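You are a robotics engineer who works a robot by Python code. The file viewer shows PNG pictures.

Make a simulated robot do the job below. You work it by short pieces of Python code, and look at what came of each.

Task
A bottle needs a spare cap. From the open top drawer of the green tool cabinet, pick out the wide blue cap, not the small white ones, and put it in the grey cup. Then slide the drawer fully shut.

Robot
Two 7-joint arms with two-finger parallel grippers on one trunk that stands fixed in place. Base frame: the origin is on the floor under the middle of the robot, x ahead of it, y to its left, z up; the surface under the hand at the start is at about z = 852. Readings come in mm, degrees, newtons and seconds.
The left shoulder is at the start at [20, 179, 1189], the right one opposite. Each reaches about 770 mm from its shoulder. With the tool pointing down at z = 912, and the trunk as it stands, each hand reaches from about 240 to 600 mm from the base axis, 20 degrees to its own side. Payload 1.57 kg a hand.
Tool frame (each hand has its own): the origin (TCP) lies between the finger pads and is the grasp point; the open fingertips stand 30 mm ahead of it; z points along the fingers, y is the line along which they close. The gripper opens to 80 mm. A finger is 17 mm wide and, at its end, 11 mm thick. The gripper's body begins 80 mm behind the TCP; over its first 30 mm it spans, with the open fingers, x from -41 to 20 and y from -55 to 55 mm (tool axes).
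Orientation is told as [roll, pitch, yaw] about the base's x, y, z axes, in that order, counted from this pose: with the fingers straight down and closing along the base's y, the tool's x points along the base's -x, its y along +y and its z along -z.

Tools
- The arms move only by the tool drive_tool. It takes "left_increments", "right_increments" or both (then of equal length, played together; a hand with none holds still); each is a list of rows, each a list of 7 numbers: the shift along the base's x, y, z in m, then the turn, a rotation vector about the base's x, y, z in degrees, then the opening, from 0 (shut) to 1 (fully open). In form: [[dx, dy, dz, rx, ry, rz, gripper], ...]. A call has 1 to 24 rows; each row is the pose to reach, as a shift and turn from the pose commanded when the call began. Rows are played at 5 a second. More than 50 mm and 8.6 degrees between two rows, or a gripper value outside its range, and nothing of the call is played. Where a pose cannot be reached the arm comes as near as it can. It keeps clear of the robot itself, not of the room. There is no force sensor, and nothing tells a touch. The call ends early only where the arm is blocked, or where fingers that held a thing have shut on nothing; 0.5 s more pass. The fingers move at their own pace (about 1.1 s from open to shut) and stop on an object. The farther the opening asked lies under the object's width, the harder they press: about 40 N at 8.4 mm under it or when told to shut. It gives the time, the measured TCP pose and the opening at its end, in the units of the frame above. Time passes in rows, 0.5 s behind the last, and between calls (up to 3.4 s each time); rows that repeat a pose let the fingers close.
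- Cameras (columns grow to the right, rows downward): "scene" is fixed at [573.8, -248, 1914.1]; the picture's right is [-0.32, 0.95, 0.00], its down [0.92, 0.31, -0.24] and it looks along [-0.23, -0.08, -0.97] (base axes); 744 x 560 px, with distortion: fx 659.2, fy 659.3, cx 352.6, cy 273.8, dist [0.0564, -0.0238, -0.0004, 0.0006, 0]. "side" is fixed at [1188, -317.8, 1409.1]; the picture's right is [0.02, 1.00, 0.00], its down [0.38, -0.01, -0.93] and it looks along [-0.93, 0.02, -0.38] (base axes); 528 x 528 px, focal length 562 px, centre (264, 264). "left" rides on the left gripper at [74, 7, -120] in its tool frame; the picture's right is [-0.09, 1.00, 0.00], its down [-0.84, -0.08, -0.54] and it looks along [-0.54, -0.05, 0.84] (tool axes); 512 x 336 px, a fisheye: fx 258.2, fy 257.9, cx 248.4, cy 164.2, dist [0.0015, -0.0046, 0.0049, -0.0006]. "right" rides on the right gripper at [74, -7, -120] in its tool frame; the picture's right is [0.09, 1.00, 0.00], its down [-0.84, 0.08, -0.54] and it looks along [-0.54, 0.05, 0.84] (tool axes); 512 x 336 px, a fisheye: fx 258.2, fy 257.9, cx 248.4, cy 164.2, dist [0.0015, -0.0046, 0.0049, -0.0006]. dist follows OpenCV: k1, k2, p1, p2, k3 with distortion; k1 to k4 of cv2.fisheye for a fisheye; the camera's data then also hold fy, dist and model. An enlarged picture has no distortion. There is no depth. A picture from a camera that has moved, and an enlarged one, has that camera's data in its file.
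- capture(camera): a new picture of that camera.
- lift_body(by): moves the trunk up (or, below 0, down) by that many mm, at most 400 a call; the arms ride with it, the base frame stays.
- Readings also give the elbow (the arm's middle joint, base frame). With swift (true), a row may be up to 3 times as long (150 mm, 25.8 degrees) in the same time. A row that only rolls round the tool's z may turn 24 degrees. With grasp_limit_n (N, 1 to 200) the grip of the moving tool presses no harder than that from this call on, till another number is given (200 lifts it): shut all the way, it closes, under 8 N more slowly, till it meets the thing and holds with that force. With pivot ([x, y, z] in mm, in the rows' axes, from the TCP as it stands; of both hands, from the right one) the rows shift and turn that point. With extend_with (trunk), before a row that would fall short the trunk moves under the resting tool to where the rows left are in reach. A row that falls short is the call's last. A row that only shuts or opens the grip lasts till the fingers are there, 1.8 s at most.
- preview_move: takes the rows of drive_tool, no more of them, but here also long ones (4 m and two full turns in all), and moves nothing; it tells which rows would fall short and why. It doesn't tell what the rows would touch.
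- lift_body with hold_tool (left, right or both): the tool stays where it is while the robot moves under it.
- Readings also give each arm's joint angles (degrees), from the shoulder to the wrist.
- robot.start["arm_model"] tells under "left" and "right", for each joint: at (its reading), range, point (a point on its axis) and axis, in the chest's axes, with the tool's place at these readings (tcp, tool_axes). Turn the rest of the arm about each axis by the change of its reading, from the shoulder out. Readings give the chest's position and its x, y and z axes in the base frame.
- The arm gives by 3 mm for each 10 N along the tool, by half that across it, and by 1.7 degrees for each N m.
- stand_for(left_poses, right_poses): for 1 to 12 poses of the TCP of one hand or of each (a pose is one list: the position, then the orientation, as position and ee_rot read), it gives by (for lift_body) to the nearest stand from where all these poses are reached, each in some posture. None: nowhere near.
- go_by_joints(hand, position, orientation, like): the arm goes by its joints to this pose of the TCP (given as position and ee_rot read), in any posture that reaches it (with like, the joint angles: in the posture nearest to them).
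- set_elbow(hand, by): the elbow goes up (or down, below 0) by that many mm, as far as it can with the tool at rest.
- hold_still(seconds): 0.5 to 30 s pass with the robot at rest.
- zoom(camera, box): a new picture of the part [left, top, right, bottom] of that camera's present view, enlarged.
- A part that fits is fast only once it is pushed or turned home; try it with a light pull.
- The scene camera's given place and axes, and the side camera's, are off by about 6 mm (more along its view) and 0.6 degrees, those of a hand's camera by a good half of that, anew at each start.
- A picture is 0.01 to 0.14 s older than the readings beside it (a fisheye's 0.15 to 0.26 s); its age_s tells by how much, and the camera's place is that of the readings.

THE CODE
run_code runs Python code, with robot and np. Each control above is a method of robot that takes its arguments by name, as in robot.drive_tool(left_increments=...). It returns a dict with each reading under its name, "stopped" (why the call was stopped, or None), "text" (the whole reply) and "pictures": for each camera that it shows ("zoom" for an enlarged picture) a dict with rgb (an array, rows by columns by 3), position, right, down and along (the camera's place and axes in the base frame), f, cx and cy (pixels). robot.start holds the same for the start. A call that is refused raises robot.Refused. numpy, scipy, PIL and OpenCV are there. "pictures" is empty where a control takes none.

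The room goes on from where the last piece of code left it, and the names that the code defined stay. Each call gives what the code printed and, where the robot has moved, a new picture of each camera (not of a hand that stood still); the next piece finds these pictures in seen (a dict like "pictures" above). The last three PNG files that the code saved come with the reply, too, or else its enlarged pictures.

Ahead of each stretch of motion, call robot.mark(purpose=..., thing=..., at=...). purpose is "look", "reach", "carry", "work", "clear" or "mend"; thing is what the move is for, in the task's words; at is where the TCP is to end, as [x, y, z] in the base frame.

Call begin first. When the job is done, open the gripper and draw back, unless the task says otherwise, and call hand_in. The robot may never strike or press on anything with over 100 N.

Request:
begin()

```text
The code runs in /workdir/runs/start0.
clock: 0.0
left_position: [424.8, -20.0, 1304.1]
left_ee_rot: [0.0, 0.0, 0.0]
left_grip_width: 80.1
left_joint angles: [134.6, -7.9, -112.6, 29.5, 136.7, -115.2, 39.1]
left_elbow: [233.2, 115.2, 1380.8]
right_position: [377.2, -407.6, 1298.5]
right_ee_rot: [0.0, -0.1, 0.0]
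right_grip_width: 80.0
right_joint angles: [-25.9, 138.5, 33.9, 50.9, 126.3, -113.7, -5.8]
right_elbow: [142.5, -361.6, 1382.6]
trunk travel left (down, up): [-242.0, 328.0]
chest position: [0.8, 0.1, 1189.1]
chest axes: [[1.0, 0.0, 0.0], [0.0, 1.0, 0.0], [0.0, 0.0, 1.0]]
at 0 s; pictures: scene, right, left, side
```

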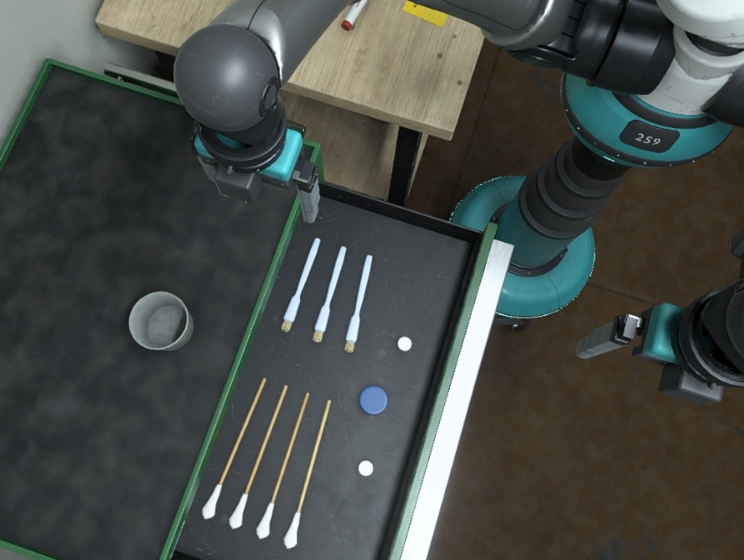

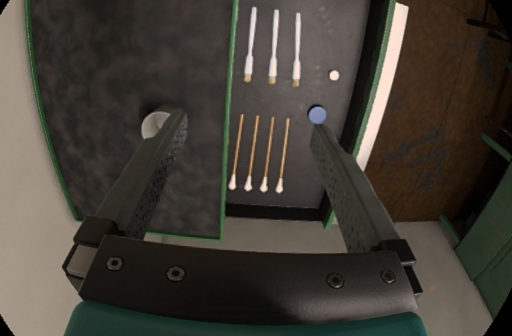

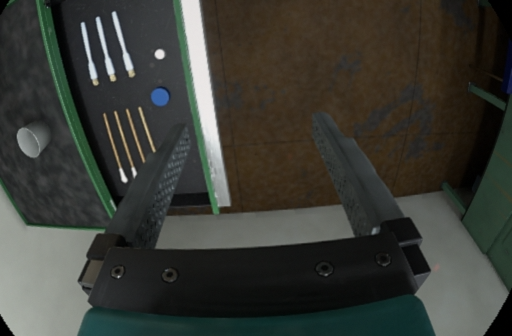

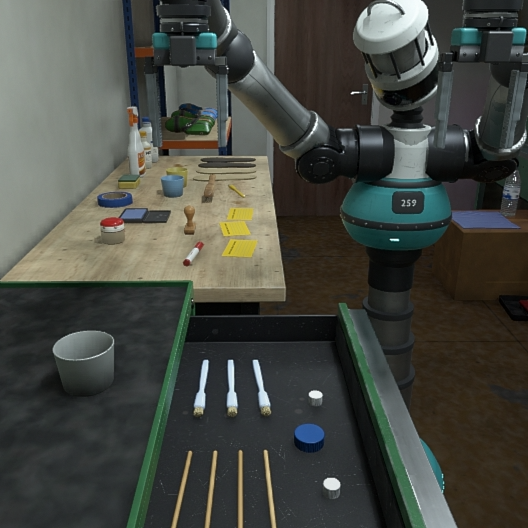

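```python
s=robot.start
for k,v in s.items():
    if k not in('pictures','text'): print(k,v)
for c,p in s['pictures'].items():
    print(c,{k:v for k,v in p.items() if k!='rgb'})
from PIL import Image
z1=robot.zoom(camera='scene',box=[320,320,460,460]);z2=robot.zoom(camera='side',box=[260,380,380,500]); z3=robot.zoom(camera='side',box=[30,310,140,420])
for z in (z1,z2,z3):
    print({k:v for k,v in z['pictures']['zoom'].items() if k!='rgb'}, z['pictures']['zoom']['rgb'].shape)
```

```text
stopped None
clock 0.0
left_position [424.8, -20.0, 1304.1]
left_ee_rot [0.0, 0.0, 0.0]
left_grip_width 80.1
left_joint angles [134.6, -7.9, -112.6, 29.5, 136.7, -115.2, 39.1]
left_elbow [233.2, 115.2, 1380.8]
right_position [377.2, -407.6, 1298.5]
right_ee_rot [0.0, -0.1, 0.0]
right_grip_width 80.0
right_joint angles [-25.9, 138.5, 33.9, 50.9, 126.3, -113.7, -5.8]
right_elbow [142.5, -361.6, 1382.6]
trunk travel left (down, up) [-242.0, 328.0]
chest position [0.8, 0.1, 1189.1]
chest axes [[1.0, 0.0, 0.0], [0.0, 1.0, 0.0], [0.0, 0.0, 1.0]]
arm_model {'left': {'at': [134.55, -7.91, -112.64, 29.54, 136.71, -115.17, 39.06], 'range': [[-66.0, 170.0], [-23.0, 147.0], [-147.0, 147.0], [2.0, 144.0], [-164.0, 164.0], [-115.0, 115.0], [-172.0, 172.0]], 'point': [[20.0, 113.2, 0.0], [20.0, 179.2, 0.0], [81.7, 167.2, 60.7], [230.6, 113.3, 192.1], [296.5, 84.8, 247.3], [424.9, -19.4, 325.1], [424.9, -19.4, 270.1]], 'axis': [[0.0, -1.0, 0.0], [-0.7015, 0.0, 0.7126], [-0.7059, 0.1376, -0.6949], [0.6852, 0.3813, -0.6205], [-0.7027, 0.5704, -0.4254], [-0.6302, -0.7764, -0.0001], [-0.0002, 0.0, 1.0]], 'slides': [False, False, False, False, False, False, False], 'tcp': [425.0, -19.5, 115.1], 'tool_axes': [[-1.0, 0.0001, -0.0002], [0.0001, 1.0, 0.0], [0.0002, 0.0, -1.0]]}, 'right': {'at': [-25.87, 138.52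, 33.89, 50.95, 126.31, -113.67, -5.83], 'range': [[-66.0, 170.0], [-23.0, 147.0], [-147.0, 147.0], [2.0, 144.0], [-164.0, 164.0], [-115.0, 115.0], [-172.0, 172.0]], 'point': [[20.0, -113.2, 0.0], [20.0, -179.2, 0.0], [48.6, -237.1, 58.9], [140.9, -360.3, 195.4], [210.3, -390.3, 245.3], [376.8, -407.3, 318.7], [376.8, -407.3, 263.7]], 'axis': [[0.0, -1.0, 0.0], [-0.8998, 0.0, 0.4364], [0.3269, -0.6624, 0.674], [-0.2617, 0.6219, 0.7381], [0.9112, -0.093, 0.4014], [-0.1015, -0.9948, 0.0], [0.0, 0.0, -1.0]], 'slides': [False, False, False, False, False, False, False], 'tcp': [376.8, -407.3, 108.7], 'tool_axes': [[-1.0, 0.0, 0.0], [0.0, 1.0, 0.0], [0.0, 0.0, -1.0]]}}
scene {'position': array([ 573.8, -248. , 1914.1]), 'right': array([-0.3214,  0.9469,  0.    ]), 'down': array([ 0.9191,  0.312 , -0.2406]), 'along': array([-0.2278, -0.0773, -0.9706]), 'f': 659.2, 'cx': 352.6, 'cy': 273.8, 'fy': 659.3, 'dist': array([ 0.0564, -0.0238, -0.0004,  0.0006,  0.    ]), 'model': 'radial', 'age_s': 0.105}
right {'position': array([ 301.9, -415. , 1418.5]), 'right': array([-9.300e-02,  9.956e-01, -9.000e-04]), 'down': array([0.836 , 0.0786, 0.5431]), 'along': array([ 0.5409,  0.0498, -0.8397]), 'f': 258.2, 'cx': 248.4, 'cy': 164.2, 'fy': 257.9, 'dist': array([ 0.0015, -0.0046,  0.0049, -0.0006]), 'model': 'fisheye', 'age_s': 0.24}
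left {'position': array([ 352.6,  -14.2, 1424.8]), 'right': array([9.410e-02, 9.955e-01, 4.000e-04]), 'down': array([ 0.8366, -0.0792,  0.542 ]), 'along': array([ 0.5396, -0.0507, -0.8404]), 'f': 258.2, 'cx': 248.4, 'cy': 164.2, 'fy': 257.9, 'dist': array([ 0.0015, -0.0046,  0.0049, -0.0006]), 'model': 'fisheye', 'age_s': 0.194}
side {'position': array([1188. , -317.8, 1409.1]), 'right': array([0.0173, 0.9998, 0.    ]), 'down': array([ 0.3756, -0.0065, -0.9268]), 'along': array([-0.9266,  0.0161, -0.3756]), 'f': 561.5, 'cx': 264.0, 'cy': 264.0, 'age_s': 0.11}
{'position': array([ 573.8, -248. , 1914.1]), 'right': array([-0.3214,  0.9469,  0.    ]), 'down': array([ 0.9191,  0.312 , -0.2406]), 'along': array([-0.2278, -0.0773, -0.9706]), 'f': 2671.0, 'cx': 220.7, 'cy': -187.0, 'age_s': 0.105} (564, 744, 3)
{'position': array([1188. , -317.8, 1409.1]), 'right': array([0.0173, 0.9998, 0.    ]), 'down': array([ 0.3756, -0.0065, -0.9268]), 'along': array([-0.9266,  0.0161, -0.3756]), 'f': 2470.4, 'cx': 17.6, 'cy': -510.4, 'age_s': 0.11} (528, 528, 3)
{'position': array([1188. , -317.8, 1409.1]), 'right': array([0.0173, 0.9998, 0.    ]), 'down': array([ 0.3756, -0.0065, -0.9268]), 'along': array([-0.9266,  0.0161, -0.3756]), 'f': 2695.0, 'cx': 1123.2, 'cy': -220.8, 'age_s': 0.11} (528, 528, 3)
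at 0 s; pictures: 002_zoom.png, 003_zoom.png, 004_zoom.png
```

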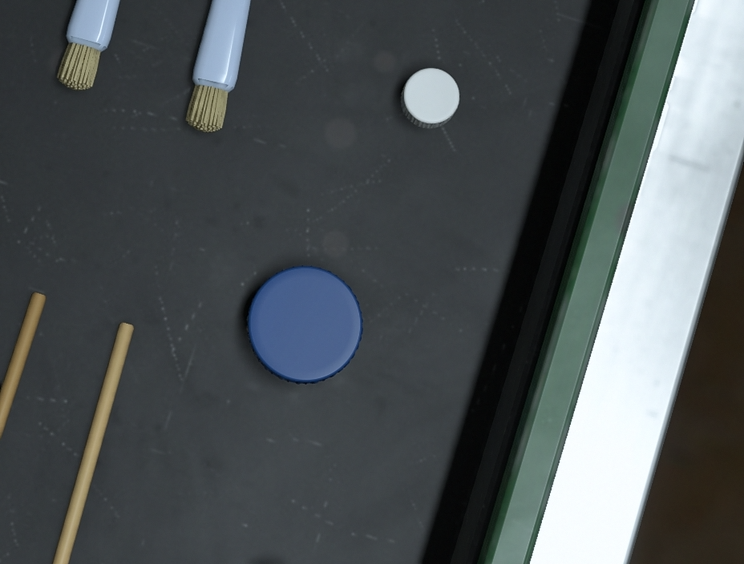

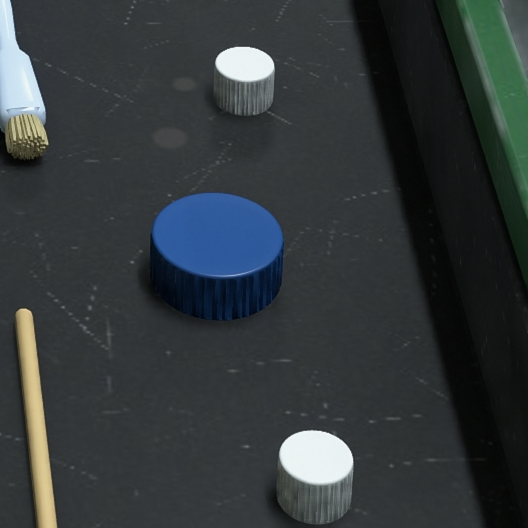

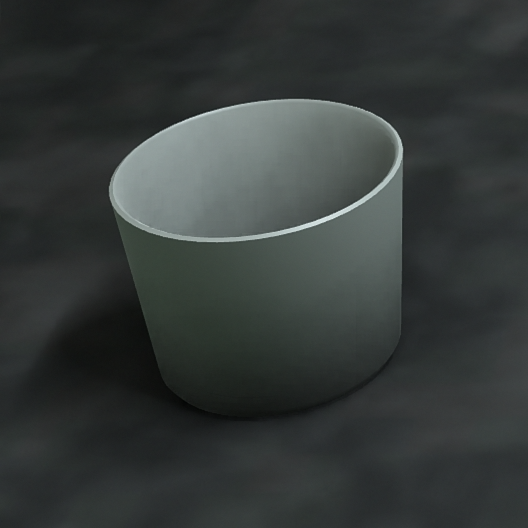

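```python
import cv2
def ray(p,u,v):
    K=np.array([[p['f'],0,p['cx']],[0,p.get('fy',p['f']),p['cy']],[0,0,1]],float)
    pt=np.array([[[u,v]]],float)
    m=p.get('model')
    if m=='fisheye': n=cv2.fisheye.undistortPoints(pt,K,np.array(p['dist'],float))[0,0]
    elif m=='radial': n=cv2.undistortPoints(pt,K,np.array(p['dist'],float))[0,0]
    else: n=np.array([(u-p['cx'])/p['f'],(v-p['cy'])/p['f']])
    d=n[0]*np.array(p['right'])+n[1]*np.array(p['down'])+np.array(p['along'])
    return np.array(p['position'],float),d/np.linalg.norm(d)
def tri(*rs):
    A=np.zeros((3,3));b=np.zeros(3)
    for o,d in rs:
        M=np.eye(3)-np.outer(d,d);A+=M;b+=M@o
    x=np.linalg.solve(A,b)
    return x.round(1),[round(float(np.linalg.norm(np.cross(x-o,d))),1) for o,d in rs]
def onz(r,z):
    o,d=r;return (o+d*(z-o[2])/d[2]).round(1)
def proj(p,X):
    X=np.atleast_2d(np.array(X,float))-np.array(p['position'])
    c=np.stack([X@np.array(p['right']),X@np.array(p['down']),X@np.array(p['along'])],1)
    K=np.array([[p['f'],0,p['cx']],[0,p.get('fy',p['f']),p['cy']],[0,0,1]],float)
    m=p.get('model')
    if m=='fisheye': return cv2.fisheye.projectPoints(c[None],np.zeros(3),np.zeros(3),K,np.array(p['dist'],float))[0].reshape(-1,2)
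    return cv2.projectPoints(c,np.zeros(3),np.zeros(3),K,np.array(p['dist'],float) if m else None)[0].reshape(-1,2)
P=s['pictures']
Z1,Z2,Z3=[z['pictures']['zoom'] for z in (z1,z2,z3)]
print('cap',tri(ray(Z1,305,322),ray(Z2,217.5,235)))
print('cap',tri(ray(Z1,305,322),ray(Z2,217.5,235),ray(P['right'],317,114),ray(P['left'],160,96)))
print('white',tri(ray(Z1,431,96),ray(Z2,244,64),ray(P['right'],334,75),ray(P['left'],159.5,54)))
Z4=robot.zoom(camera='scene',box=[100,270,220,370])['pictures']['zoom']
Z5=robot.zoom(camera='scene',box=[430,190,550,290])['pictures']['zoom']
Z6=robot.zoom(camera='side',box=[300,280,410,390])['pictures']['zoom']
```

```text
cap (array([ 508.6, -236.9,  860.6]), [1.4, 1.4])
cap (array([ 506.7, -236.1,  859.7]), [2.1, 2.0, 2.7, 1.5])
white (array([ 407.2, -216.2,  859.5]), [1.7, 2.9, 3.9, 1.2])
at 0 s; pictures: 005_zoom.png, 006_zoom.png, 007_zoom.png
```

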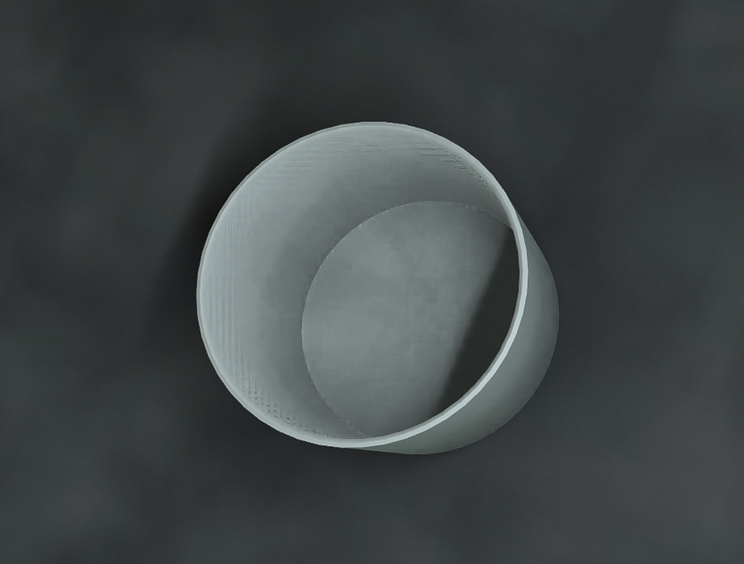

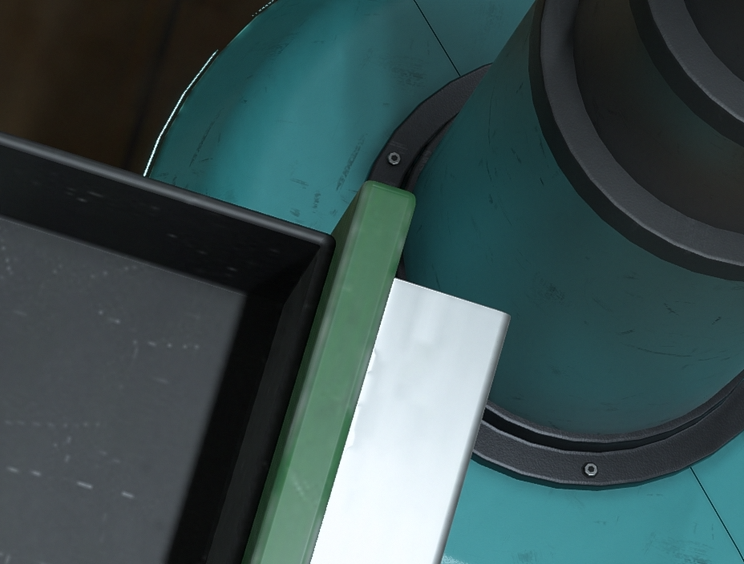

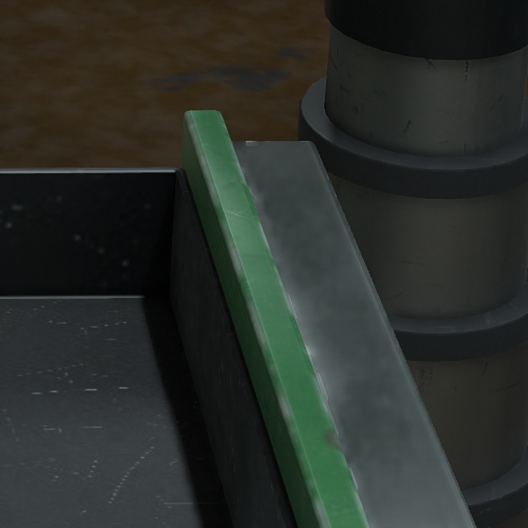

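```python
print('cup rim',tri(ray(Z4,362,285),ray(Z3,256,170)))
print('cup bottom',tri(ray(Z4,430,326),ray(Z3,280,352)))
print('green corner in',tri(ray(Z5,367,181),ray(Z6,186,111)))
print('green corner out',tri(ray(Z5,415,194),ray(Z6,221,111)))
print('handle corner out',tri(ray(Z5,510,315),ray(Z6,314,142)))
print('drawer wall top corner',tri(ray(Z5,329,241),ray(Z6,177,172)))
print('drawer floor corner',tri(ray(Z5,246,293),ray(Z6,146,297)))
Z7=robot.zoom(camera='scene',box=[350,460,480,560])['pictures']['zoom']
Z8=robot.zoom(camera='side',box=[150,260,250,360])['pictures']['zoom']
Z9=robot.zoom(camera='scene',box=[260,120,380,220])['pictures']['zoom']
```

```text
cup rim (array([ 511.6, -552.5, 1015.7]), [1.6, 1.6])
cup bottom (array([ 511.6, -552.5,  954.3]), [1.9, 1.9])
green corner in (array([ 191.6, -151.6,  920.7]), [1.2, 1.2])
green corner out (array([ 190.8, -137.4,  920.2]), [0.8, 0.8])
handle corner out (array([ 215.5, -102.9,  918.1]), [1.2, 1.2])
drawer wall top corner (array([ 204. , -155.3,  899. ]), [1.8, 1.8])
drawer floor corner (array([ 207.3, -167.6,  842.4]), [0.2, 0.2])
at 0 s; pictures: 008_zoom.png, 009_zoom.png, 010_zoom.png
```

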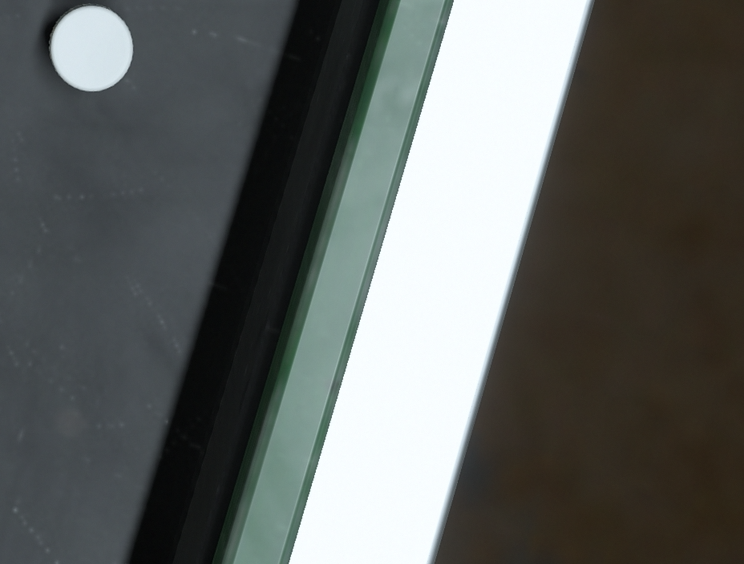

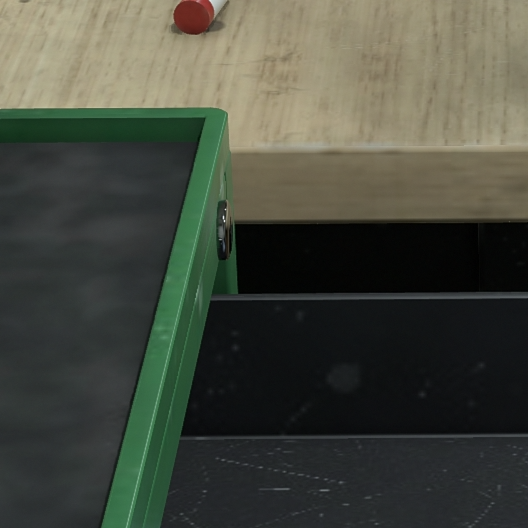

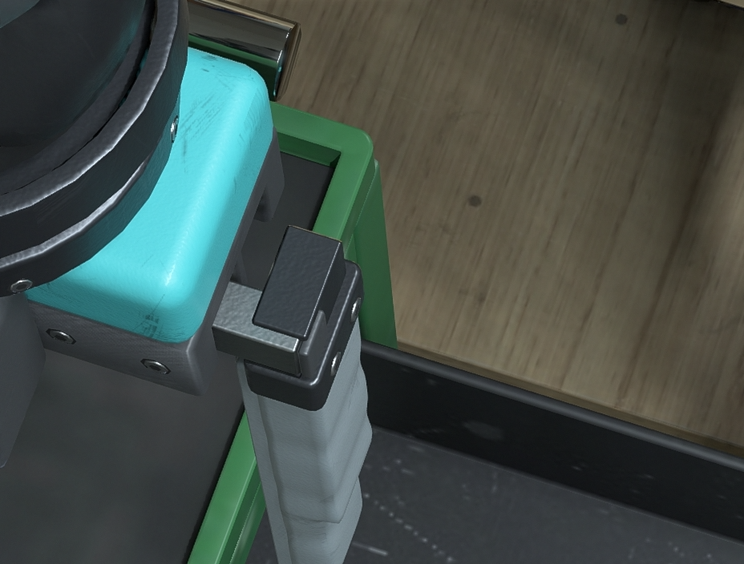

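```python
print('cab corner',tri(ray(Z9,372,133),ray(Z8,226,109)))
print('handle edge',onz(ray(Z7,593,0),918),onz(ray(Z7,435,562),918), onz(ray(Z5,510,315),918),onz(ray(Z1,632,562),918))
print('handle edge side',onz(ray(Z6,314,142),918),onz(ray(Z6,466,527),918),onz(ray(P['side'],455,527),918))
print('green outer edge',onz(ray(Z7,453,0),918),onz(ray(Z7,289,562),918))
print('green inner edge',onz(ray(Z7,392,0),920),onz(ray(Z7,222,562),920))
print('cab edge',onz(ray(P['scene'],170,558),965),onz(ray(P['scene'],272,288),965), onz(ray(P['side'],141,527),965))
print('cap d',np.linalg.norm(onz(ray(Z1,248,324),858)-onz(ray(Z1,363,324),858)), np.linalg.norm(onz(ray(Z2,151,236),860)-onz(ray(Z2,284,236),860)))
print('cup d',np.linalg.norm(onz(ray(Z4,198,285),1016)-onz(ray(Z4,527,285),1016)))
# cap height
a=onz(ray(Z2,222,277),860);print(a); o,d=ray(Z2,222,319); print(o+d*(a[0]-o[0])/d[0])
print('far handle end',onz(ray(P['left'],230,206),918),onz(ray(P['left'],217,214),920),onz(ray(P['right'],329,229),920))
for c in('left','right'):
    Image.fromarray(P[c]['rgb']).resize((1536,1008),Image.LANCZOS).save(c+'.png')
```

```text
cab corner (array([ 168.2, -440.2,  961. ]), [0.8, 0.8])
handle edge [555.8 -99.5 918. ] [695.7 -98.1 918. ] [ 215.7 -101.7  918. ] [555.  -98.3 918. ]
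handle edge side [ 215.3 -104.1  918. ] [ 482.1 -105.9  918. ] [ 736.3 -103.6  918. ]
green outer edge [ 567.3 -133.2  918. ] [ 707.3 -132.1  918. ]
green inner edge [ 572.2 -148.1  920. ] [ 712.3 -147.9  920. ]
cab edge [ 796.4 -428.1  965. ] [ 409.7 -429.2  965. ] [ 774.2 -430.8  965. ]
cap d 44.68388971430305 45.007110549334314
cup d 80.13301441977582
[ 528.9 -238.6  860. ]
[ 528.9        -238.08703654  842.63519254]
far handle end [ 804.2 -105.5  918. ] [ 828.8 -144.5  920. ] [ 826.5 -129.   920. ]
at 0 s; pictures: left.png, right.png
```

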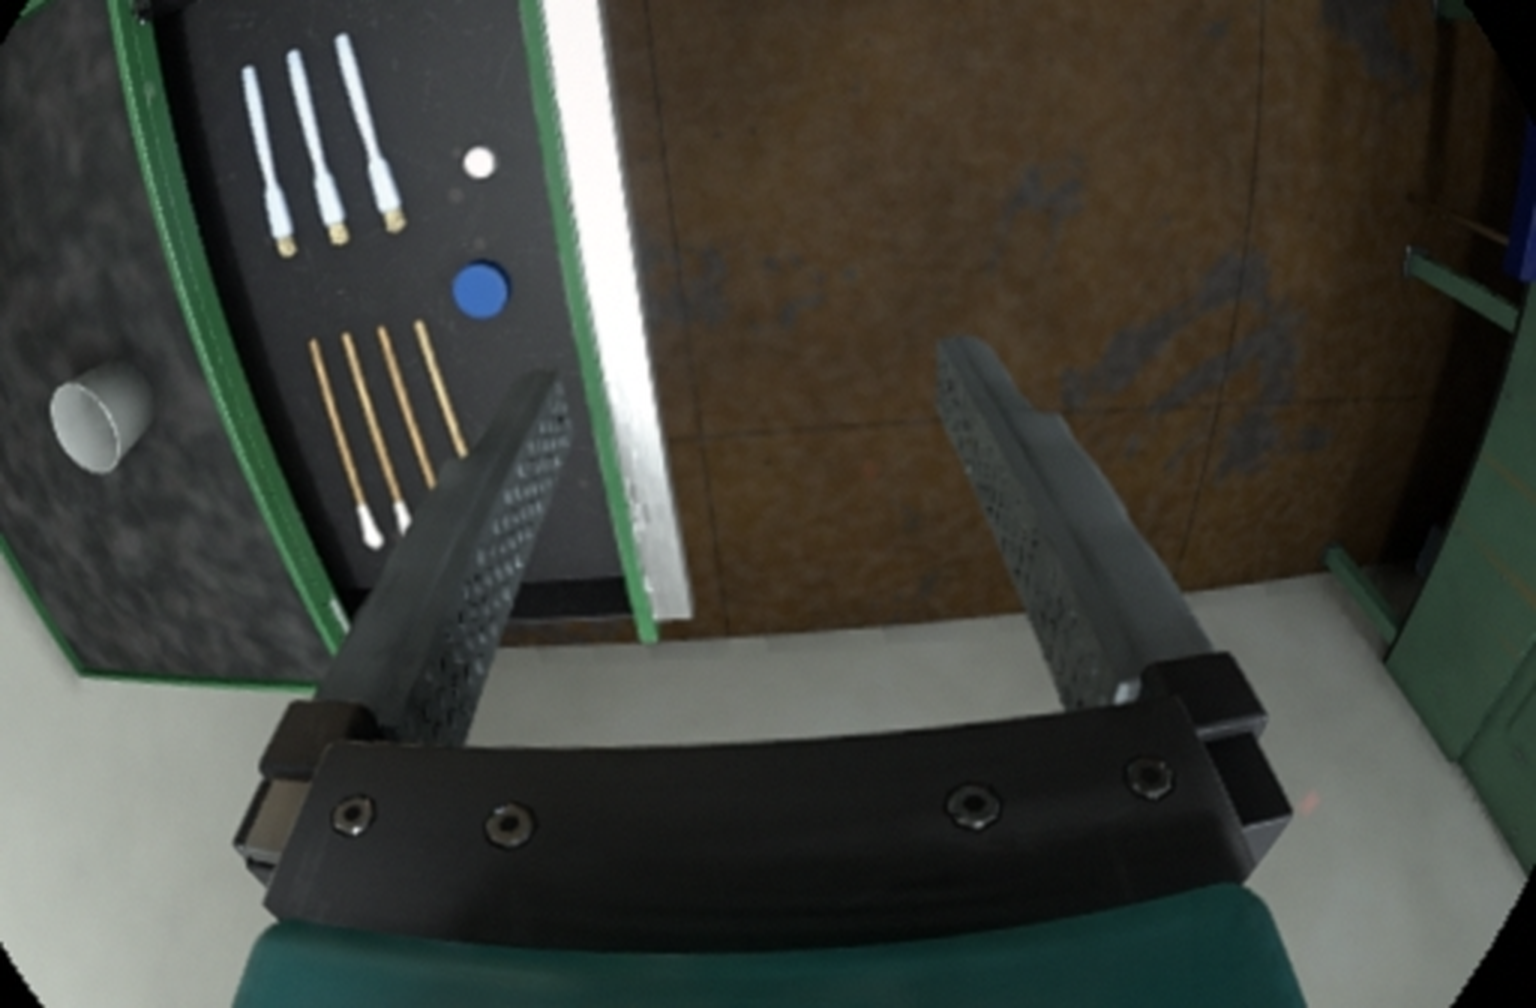

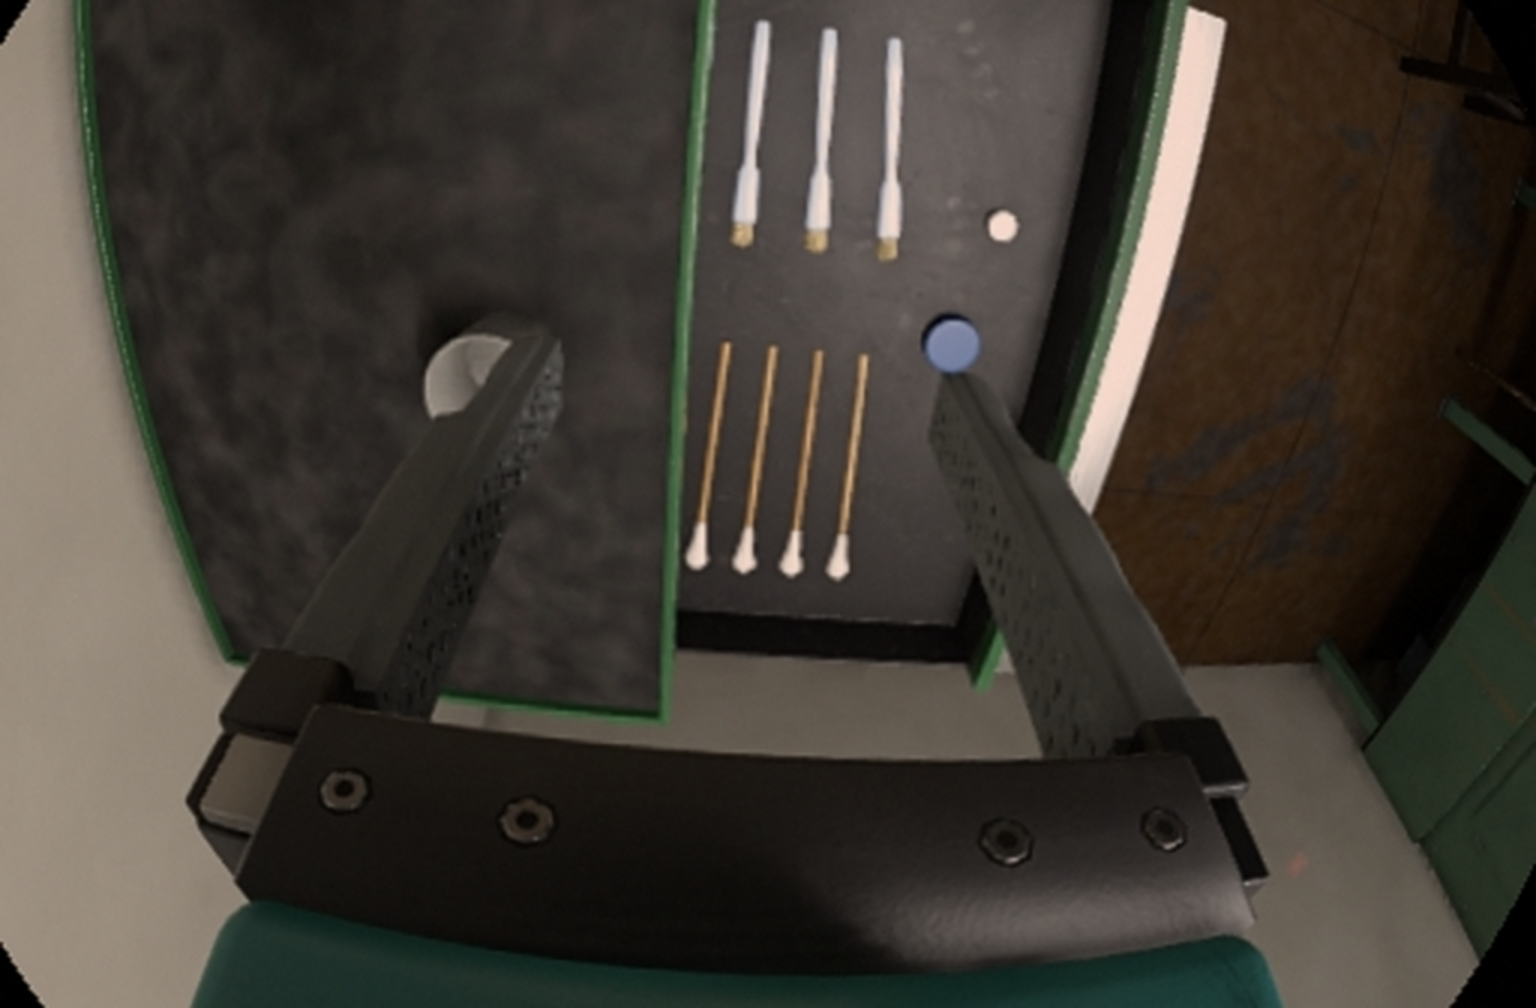

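```python
from scipy.spatial.transform import Rotation as R
ZF=robot.zoom(camera='side',box=[130,50,250,170])['pictures']['zoom']
ZG=robot.zoom(camera='scene',box=[560,280,700,400])['pictures']['zoom']
ZH=robot.zoom(camera='left',box=[0,100,80,170])['pictures']['zoom']
print(proj(ZF,[[377.2,-447.6,1268.5],[377.2,-367.6,1268.5]]))
print(proj(ZG,[[424.8,-60,1274.1],[424.8+8.5,-71,1274.1],[424.8-8.5,-71,1274.1]]))
for pit in (0,-10,-15,-18,-20,-25,-30):
    r=robot.stand_for(right_poses=[[511,-552,1025,0,pit,-37]])
    print(pit,r['text'])
```

```text
[[146.65404571 407.52780655]
 [393.34177876 406.78496224]]
[[174.39212365 339.81023098]
 [112.02390698 361.83936638]
 [132.30200249 283.60252362]]
0 by: None
-10 by: None
-15 by: None
-18 by: None
-20 by: None
-25 by: 0.0
-30 by: 0.0
at 0 s; pictures: scene, side, 011_zoom.png, 012_zoom.png, 013_zoom.png
```

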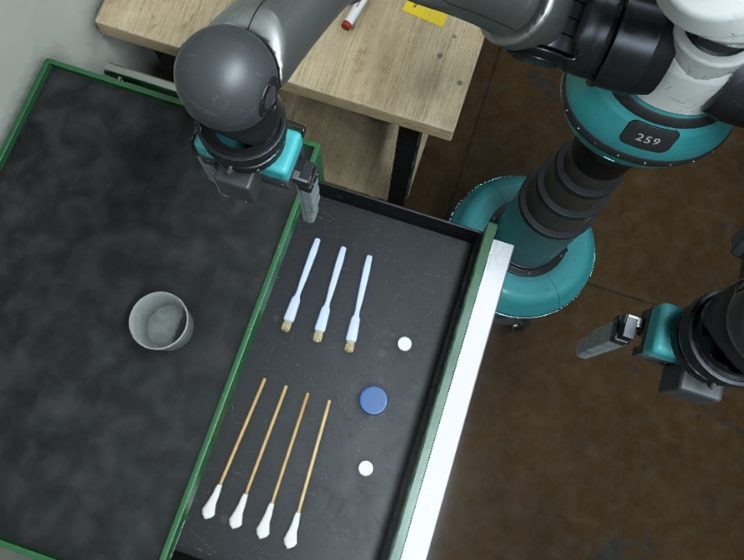

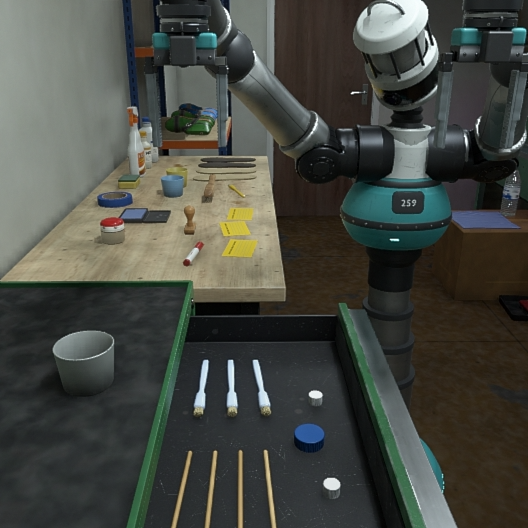

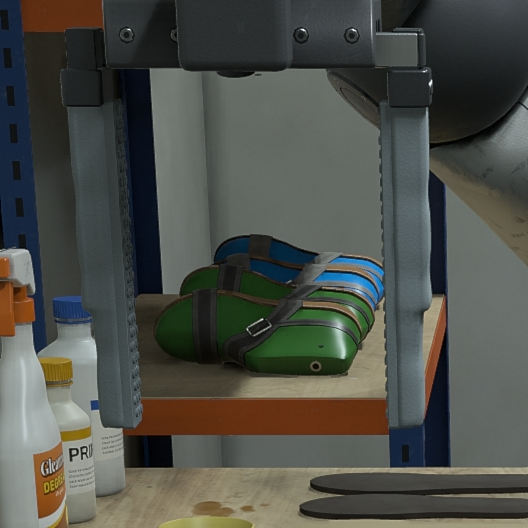

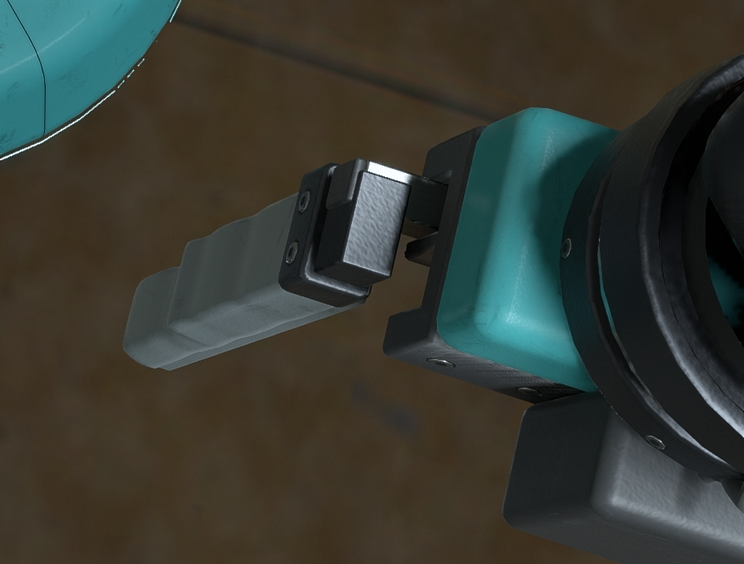

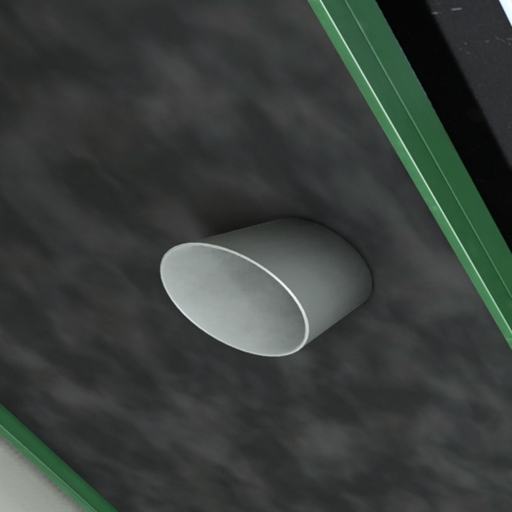

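```python
def Rm(e): return R.from_euler('xyz',e,degrees=True)
R0=np.diag([-1.,1,-1])
def axes(e): return Rm(e).as_matrix()@R0
cur={'p':np.array(s['right_position']),'e':np.array(s['right_ee_rot']),'g':1.0}
def rows_abs(poses):
    out=[]
    for p,e,g in poses:
        rr=e if isinstance(e,R) else Rm(e)
        out.append([*((np.array(p)-cur['p'])/1000),*(rr*Rm(cur['e']).inv()).as_rotvec(degrees=True),float(g)])
    return [[float(x) for x in r] for r in out]
RA=robot.zoom(camera='right',box=[280,60,365,135])['pictures']['zoom']
LA=robot.zoom(camera='left',box=[115,40,200,115])['pictures']['zoom']
RC=robot.zoom(camera='right',box=[125,90,210,160])['pictures']['zoom']
for pit in (-21,-23,-25):
    rows=rows_abs([([495,-235,960],[0,pit,-7],.85),([495,-235,884],[0,pit,-7],.85),([495,-260,1060],[0,pit,-10],.85),([501,-544,1085],[0,pit,-37],.85),([501,-544,1040],[0,pit,-37],.85)])
    print(pit,robot.preview_move(right_increments=rows)['text'])
```

```text
-21 every row is in reach
-23 every row is in reach
-25 every row is in reach
at 0 s; pictures: scene, side, 022_zoom.png, 023_zoom.png, 024_zoom.png
```

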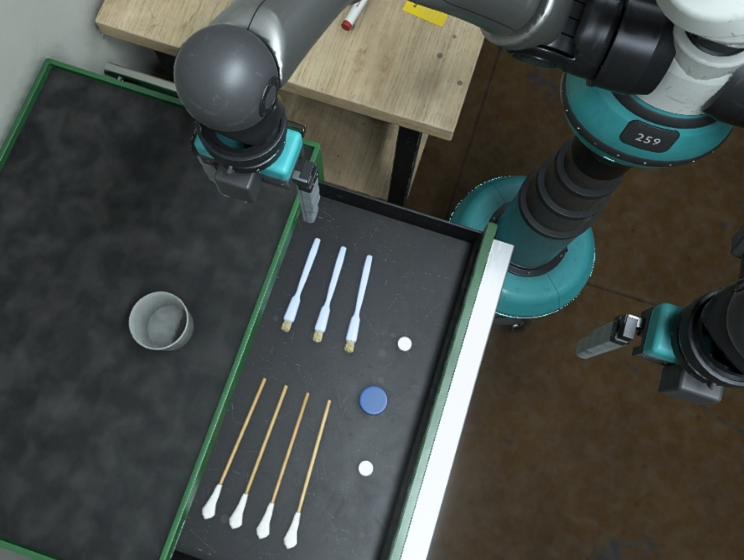

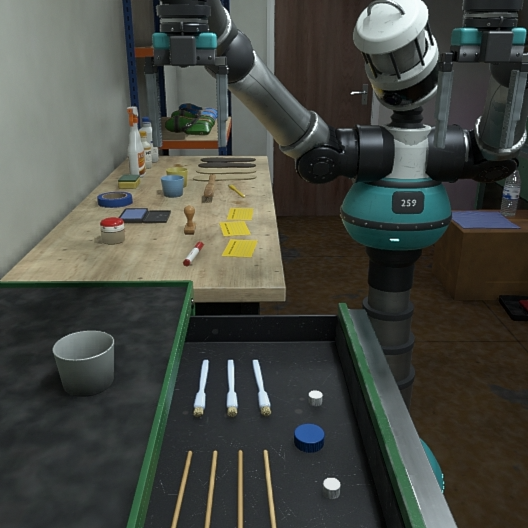

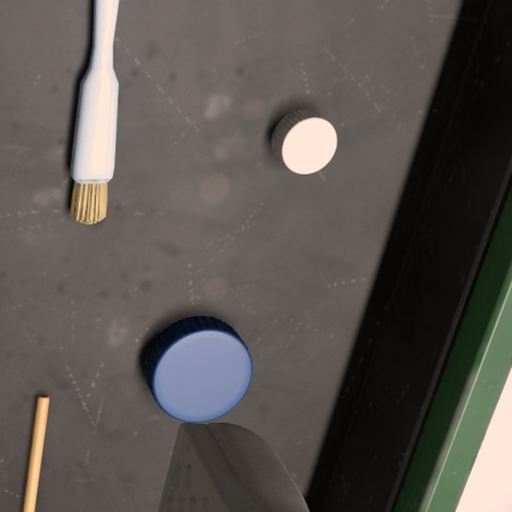

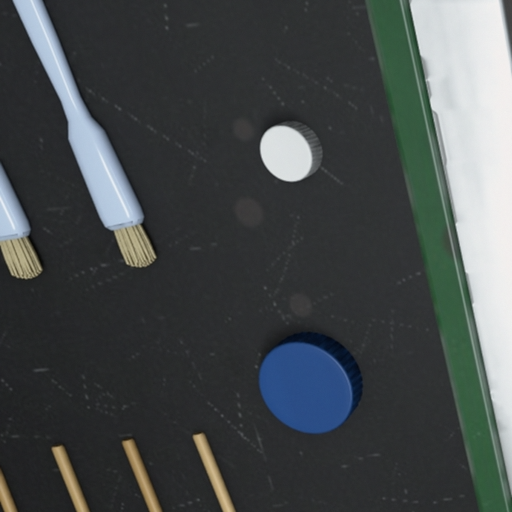

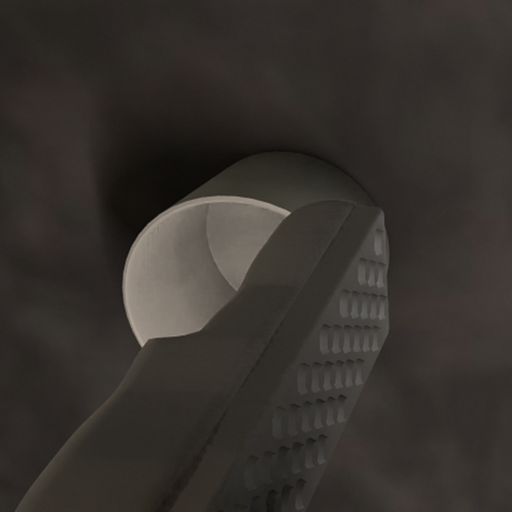

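```python
print('cap',tri(ray(RA,203,375),ray(LA,306,387)))
print('white',tri(ray(RA,309.5,145),ray(LA,286,153)))
print('cup',tri(ray(ZH,235,299.5),ray(Z4,362,285),ray(Z3,256,170)))
for pit in (-15,-17,-19,-20):
    t=np.array([511,-552,1005])-26*axes([0,pit,-37])[:,2]
    rows=rows_abs([([495,-235,960],[0,pit,-7],.85),([495,-235,884],[0,pit,-7],.85),([495,-260,1060],[0,pit,-10],.85),(t+[0,0,50],[0,pit,-37],.85),(t,[0,pit,-37],.85)])
    print(pit,t,robot.preview_move(right_increments=rows)['text'])
```

```text
cap (array([ 505.1, -233.8,  870.1]), [0.1, 0.1])
white (array([ 405.8, -214. ,  867.2]), [0.6, 0.6])
cup (array([ 508.4, -554. , 1013.8]), [3.2, 3.7, 1.2])
-15 [ 505.62574592 -547.95020907 1030.11407148] right hand would fall short: row 2, 4 (row 2: joint 1, 2 at its end (1 is at the shoulder); short by 5.0 mm and 0.0 degrees; another posture of the arm reaches the last pose; with extend_with the robot looks for a place from which the rows are in reach)
-17 [ 504.92904094 -547.42520421 1029.86392366] every row is in reach
-19 [ 504.23973248 -546.90577303 1029.58348297] every row is in reach
-20 [ 503.89811478 -546.64834563 1029.43200814] every row is in reach
at 0 s; pictures: scene, side
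```

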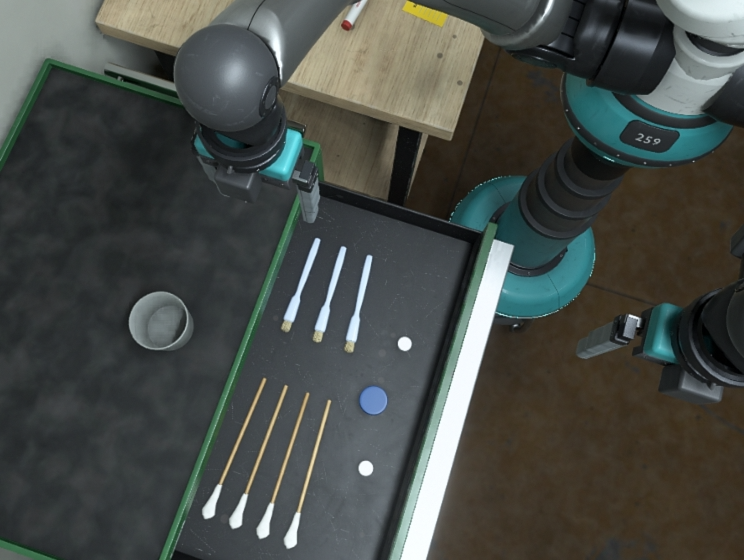

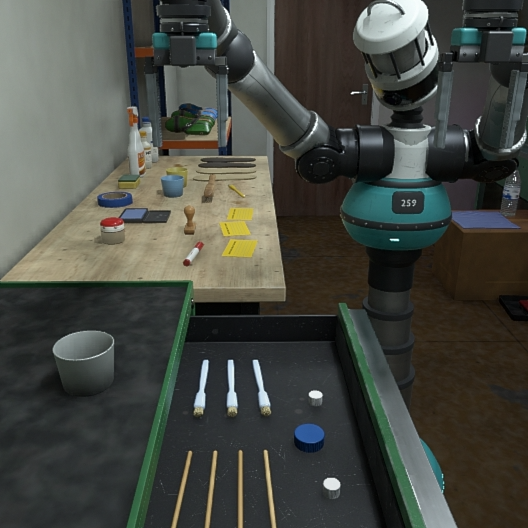

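```python
from scipy.spatial.transform import Slerp
def ease(n,a=0.3):
    t=np.linspace(0,1,2001); v=np.clip(np.minimum(t,1-t)/a,0,1); v=0.5-0.5*np.cos(np.pi*v)
    c=np.cumsum(v);c/=c[-1]; return np.interp(np.arange(1,n+1)/n,t,c)
def bez(pts,ss):
    pts=np.array(pts,float); t=np.linspace(0,1,400)[:,None,None]; q=np.repeat(pts[None],400,0)
    while q.shape[1]>1: q=q[:,:-1]*(1-t)+q[:,1:]*t
    q=q[:,0]; L=np.r_[0,np.cumsum(np.linalg.norm(np.diff(q,axis=0),axis=1))]; L/=L[-1]
    return np.stack([np.interp(ss,L,q[:,i]) for i in range(3)],1)
def plan(ctrl,e,g,n,a=0.3):
    ss=ease(n,a); ps=bez([cur['p'],*ctrl],ss); sl=Slerp([0,1],R.concatenate([Rm(cur['e']),Rm(e)]))
    return [(p,sl(min(1,t)),g) for p,t in zip(ps,ss)]
def show(r):
    print({k:v for k,v in r.items() if k not in('pictures','text','chest axes')})
def go(poses,**kw):
    r=robot.drive_tool(right_increments=rows_abs(poses),**kw)
    p,e,g=poses[-1]
    cur['p']=np.array(p,float);cur['e']=e.as_euler('xyz',degrees=True) if isinstance(e,R) else np.array(e,float);cur['g']=g
    show(r); return r
EG=[0,-20,-7]
pre=np.array([478,-231,938.])
ps=plan([[420,-260,1130],pre],EG,0.85,14,0.25)
print(np.linalg.norm(np.diff([p for p,_,_ in ps],axis=0),axis=1).max())
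pv=robot.preview_move(right_increments=rows_abs(ps))['text'];print(pv)
if 'every row' in pv:
    robot.mark(purpose='reach',thing='wide blue cap',at=[497,-233,886])
    r=go(ps)
    RB=robot.zoom(camera='right',box=[160,30,340,170])['pictures']['zoom']
    SB=robot.zoom(camera='side',box=[250,350,370,470])['pictures']['zoom']
```

```text
39.95185930262273
every row is in reach
{'stopped': None, 'clock': 3.3, 'left_position': [424.9, -20.1, 1304.0], 'left_ee_rot': [0.0, 0.0, 0.0], 'left_grip_width': 80.1, 'left_joint angles': [134.5, -8.0, -112.6, 29.4, 136.7, -115.2, 39.0], 'left_elbow': [233.2, 115.2, 1380.8], 'right_position': [477.4, -230.1, 935.8], 'right_ee_rot': [-0.3, -20.0, -7.1], 'right_grip_width': 68.0, 'right_joint angles': [-58.5, 140.0, 33.0, 103.3, 86.1, -42.2, 67.6], 'right_elbow': [230.5, -355.2, 1289.5], "right joints allow a turn about the tool's z of": [100.0, -240.0], 'trunk travel left (down, up)': [-242.0, 328.0], 'chest position': [0.9, 0.2, 1189.0]}
at 3 s; pictures: scene, right, side, 036_zoom.png, 037_zoom.png
```

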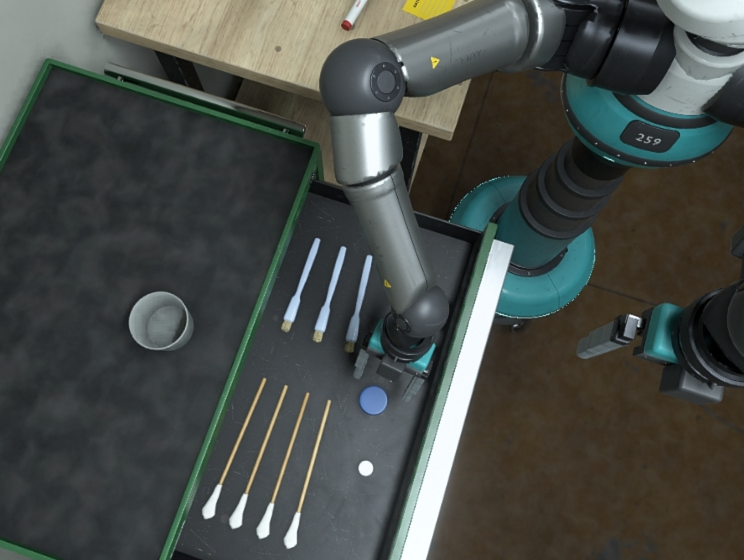

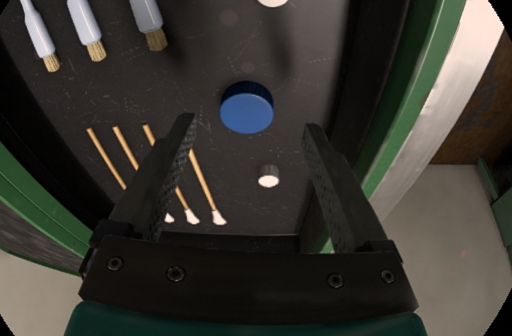

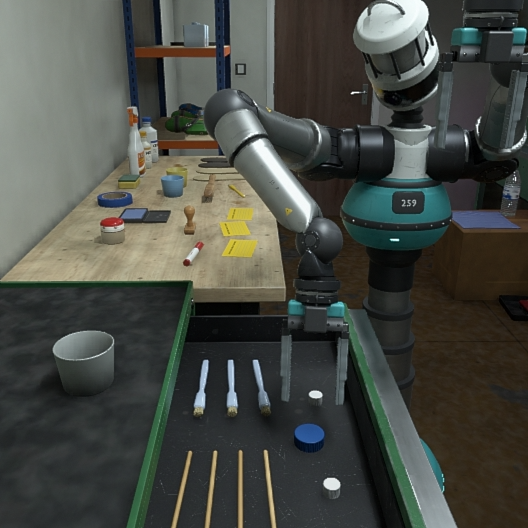

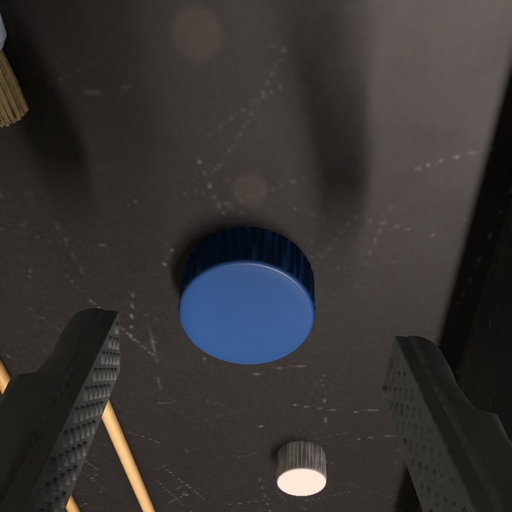

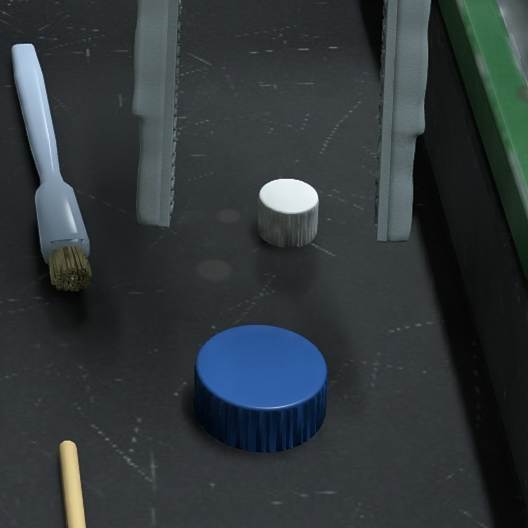

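```python
def tips(r):
    A=axes(r['right_ee_rot']);w=r['right_grip_width']/2
    return np.array([np.array(r['right_position'])+A@[x,y,30] for y in(-w,w) for x in (8.5,-8.5)])
T=tips(r);print(T);print(proj(RB,T));print(proj(SB,T))
print(RB['position'])
from scipy.optimize import least_squares
# edge points of the cap's top
def circfit(views,x0):
    def f(x):
        out=[]
        for p,pts in views:
            for u,v in pts:
                o,d=ray(p,u,v);q=o+d*(x[2]-o[2])/d[2];out.append(np.hypot(*(q[:2]-x[:2]))-x[3])
        return out
    q=least_squares(f,x0);return q.x.round(1),np.round(q.fun,1)
print(circfit([(RB,[(180,311),(314,314),(248,262),(247,364)]),(RA,[(153,378),(252,371),(207,329),(200,422)])],[505,-234,868,22]))
print('cap',tri(ray(RA,203,375),ray(LA,306,387),ray(RB,247,315)))
print('spot',tri(ray(RA,216,287),ray(LA,300,305),ray(RB,250,189)), tri(ray(RA,215,188),ray(LA,249,212),ray(RB,196,34)))
for z in (860,864,868,872):
    print(z,[onz(ray(RB,*q),z) for q in [(180,311),(314,314),(248,262),(247,364)]], onz(ray(SB,261,366),z))
```

```text
[[ 475.37341801 -264.26812765  904.86972327]
 [ 491.225697   -266.24263337  910.68406571]
 [ 483.89904418 -196.80553239  904.53514991]
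 [ 499.75132317 -198.78003812  910.34949234]]
[[123.22994466 312.40152284]
 [124.30228411 372.24847667]
 [386.91838378 334.92445651]
 [374.07037726 392.38079802]]
[[181.24029446 200.47699095]
 [178.62905121 213.92840002]
 [380.07222447 214.06308291]
 [381.50421517 227.90099299]]
[ 367.9 -223.5 1027.2]
(array([ 504.2, -235.4,  874.6,   21.4]), array([-0.4, -0.2, -0.4, -0.1,  0.3,  0.2,  0.5,  0.1]))
cap (array([ 504.9, -234.4,  871.7]), [0.5, 1.0, 1.3])
spot (array([ 471.4, -232.8,  854. ]), [1.2, 0.9, 1.4]) (array([ 429.8, -244. ,  853.7]), [1.3, 1.1, 1.9])
860 [array([ 514.3, -259.3,  860. ]), array([ 516.1, -213.2,  860. ]), array([ 494.2, -235. ,  860. ]), array([ 540.5, -237.3,  860. ])] [ 507.1 -238.3  860. ]
864 [array([ 510.8, -258.5,  864. ]), array([ 512.5, -213.5,  864. ]), array([ 491.2, -234.7,  864. ]), array([ 536.4, -237. ,  864. ])] [ 512.1 -238.9  864. ]
868 [array([ 507.3, -257.6,  868. ]), array([ 509. , -213.7,  868. ]), array([ 488.2, -234.5,  868. ]), array([ 532.2, -236.7,  868. ])] [ 517.  -239.4  868. ]
872 [array([ 503.8, -256.8,  872. ]), array([ 505.5, -214. ,  872. ]), array([ 485.2, -234.2,  872. ]), array([ 528.1, -236.3,  872. ])] [ 522. -240.  872.]
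at 3 s; pictures: none, as the robot has not moved
```

```python
G=np.array([500,-234.8,887.])
ps=plan([G],EG,0.85,5,0.4)
ps+= [(G,EG,0.0)]
pv=robot.preview_move(right_increments=rows_abs(ps))['text'];print(pv)
if 'every row' in pv:
    robot.mark(purpose='reach',thing='wide blue cap',at=list(G))
    r=go(ps,grasp_limit_n=20)
    RD=robot.zoom(camera='right',box=[160,50,340,190])['pictures']['zoom']
    SD=robot.zoom(camera='side',box=[265,385,355,475])['pictures']['zoom']
```

```text
every row is in reach
{'stopped': None, 'clock': 6.2, 'left_position': [424.8, -19.8, 1304.0], 'left_ee_rot': [0.0, 0.0, 0.0], 'left_grip_width': 80.1, 'left_joint angles': [134.5, -7.9, -112.6, 29.6, 136.7, -115.2, 39.1], 'left_elbow': [233.2, 115.2, 1380.8], 'right_position': [499.7, -235.6, 886.2], 'right_ee_rot': [-0.1, -20.0, -7.2], 'right_grip_width': 44.0, 'right_joint angles': [-66.6, 146.2, 29.5, 93.6, 87.5, -33.6, 66.9], 'right_elbow': [259.3, -331.6, 1266.8], "right joints allow a turn about the tool's z of": [100.0, -230.0], 'trunk travel left (down, up)': [-242.0, 328.0], 'chest position': [0.8, 0.4, 1189.2]}
at 6 s; pictures: scene, right, side, 041_zoom.png, 042_zoom.png
```

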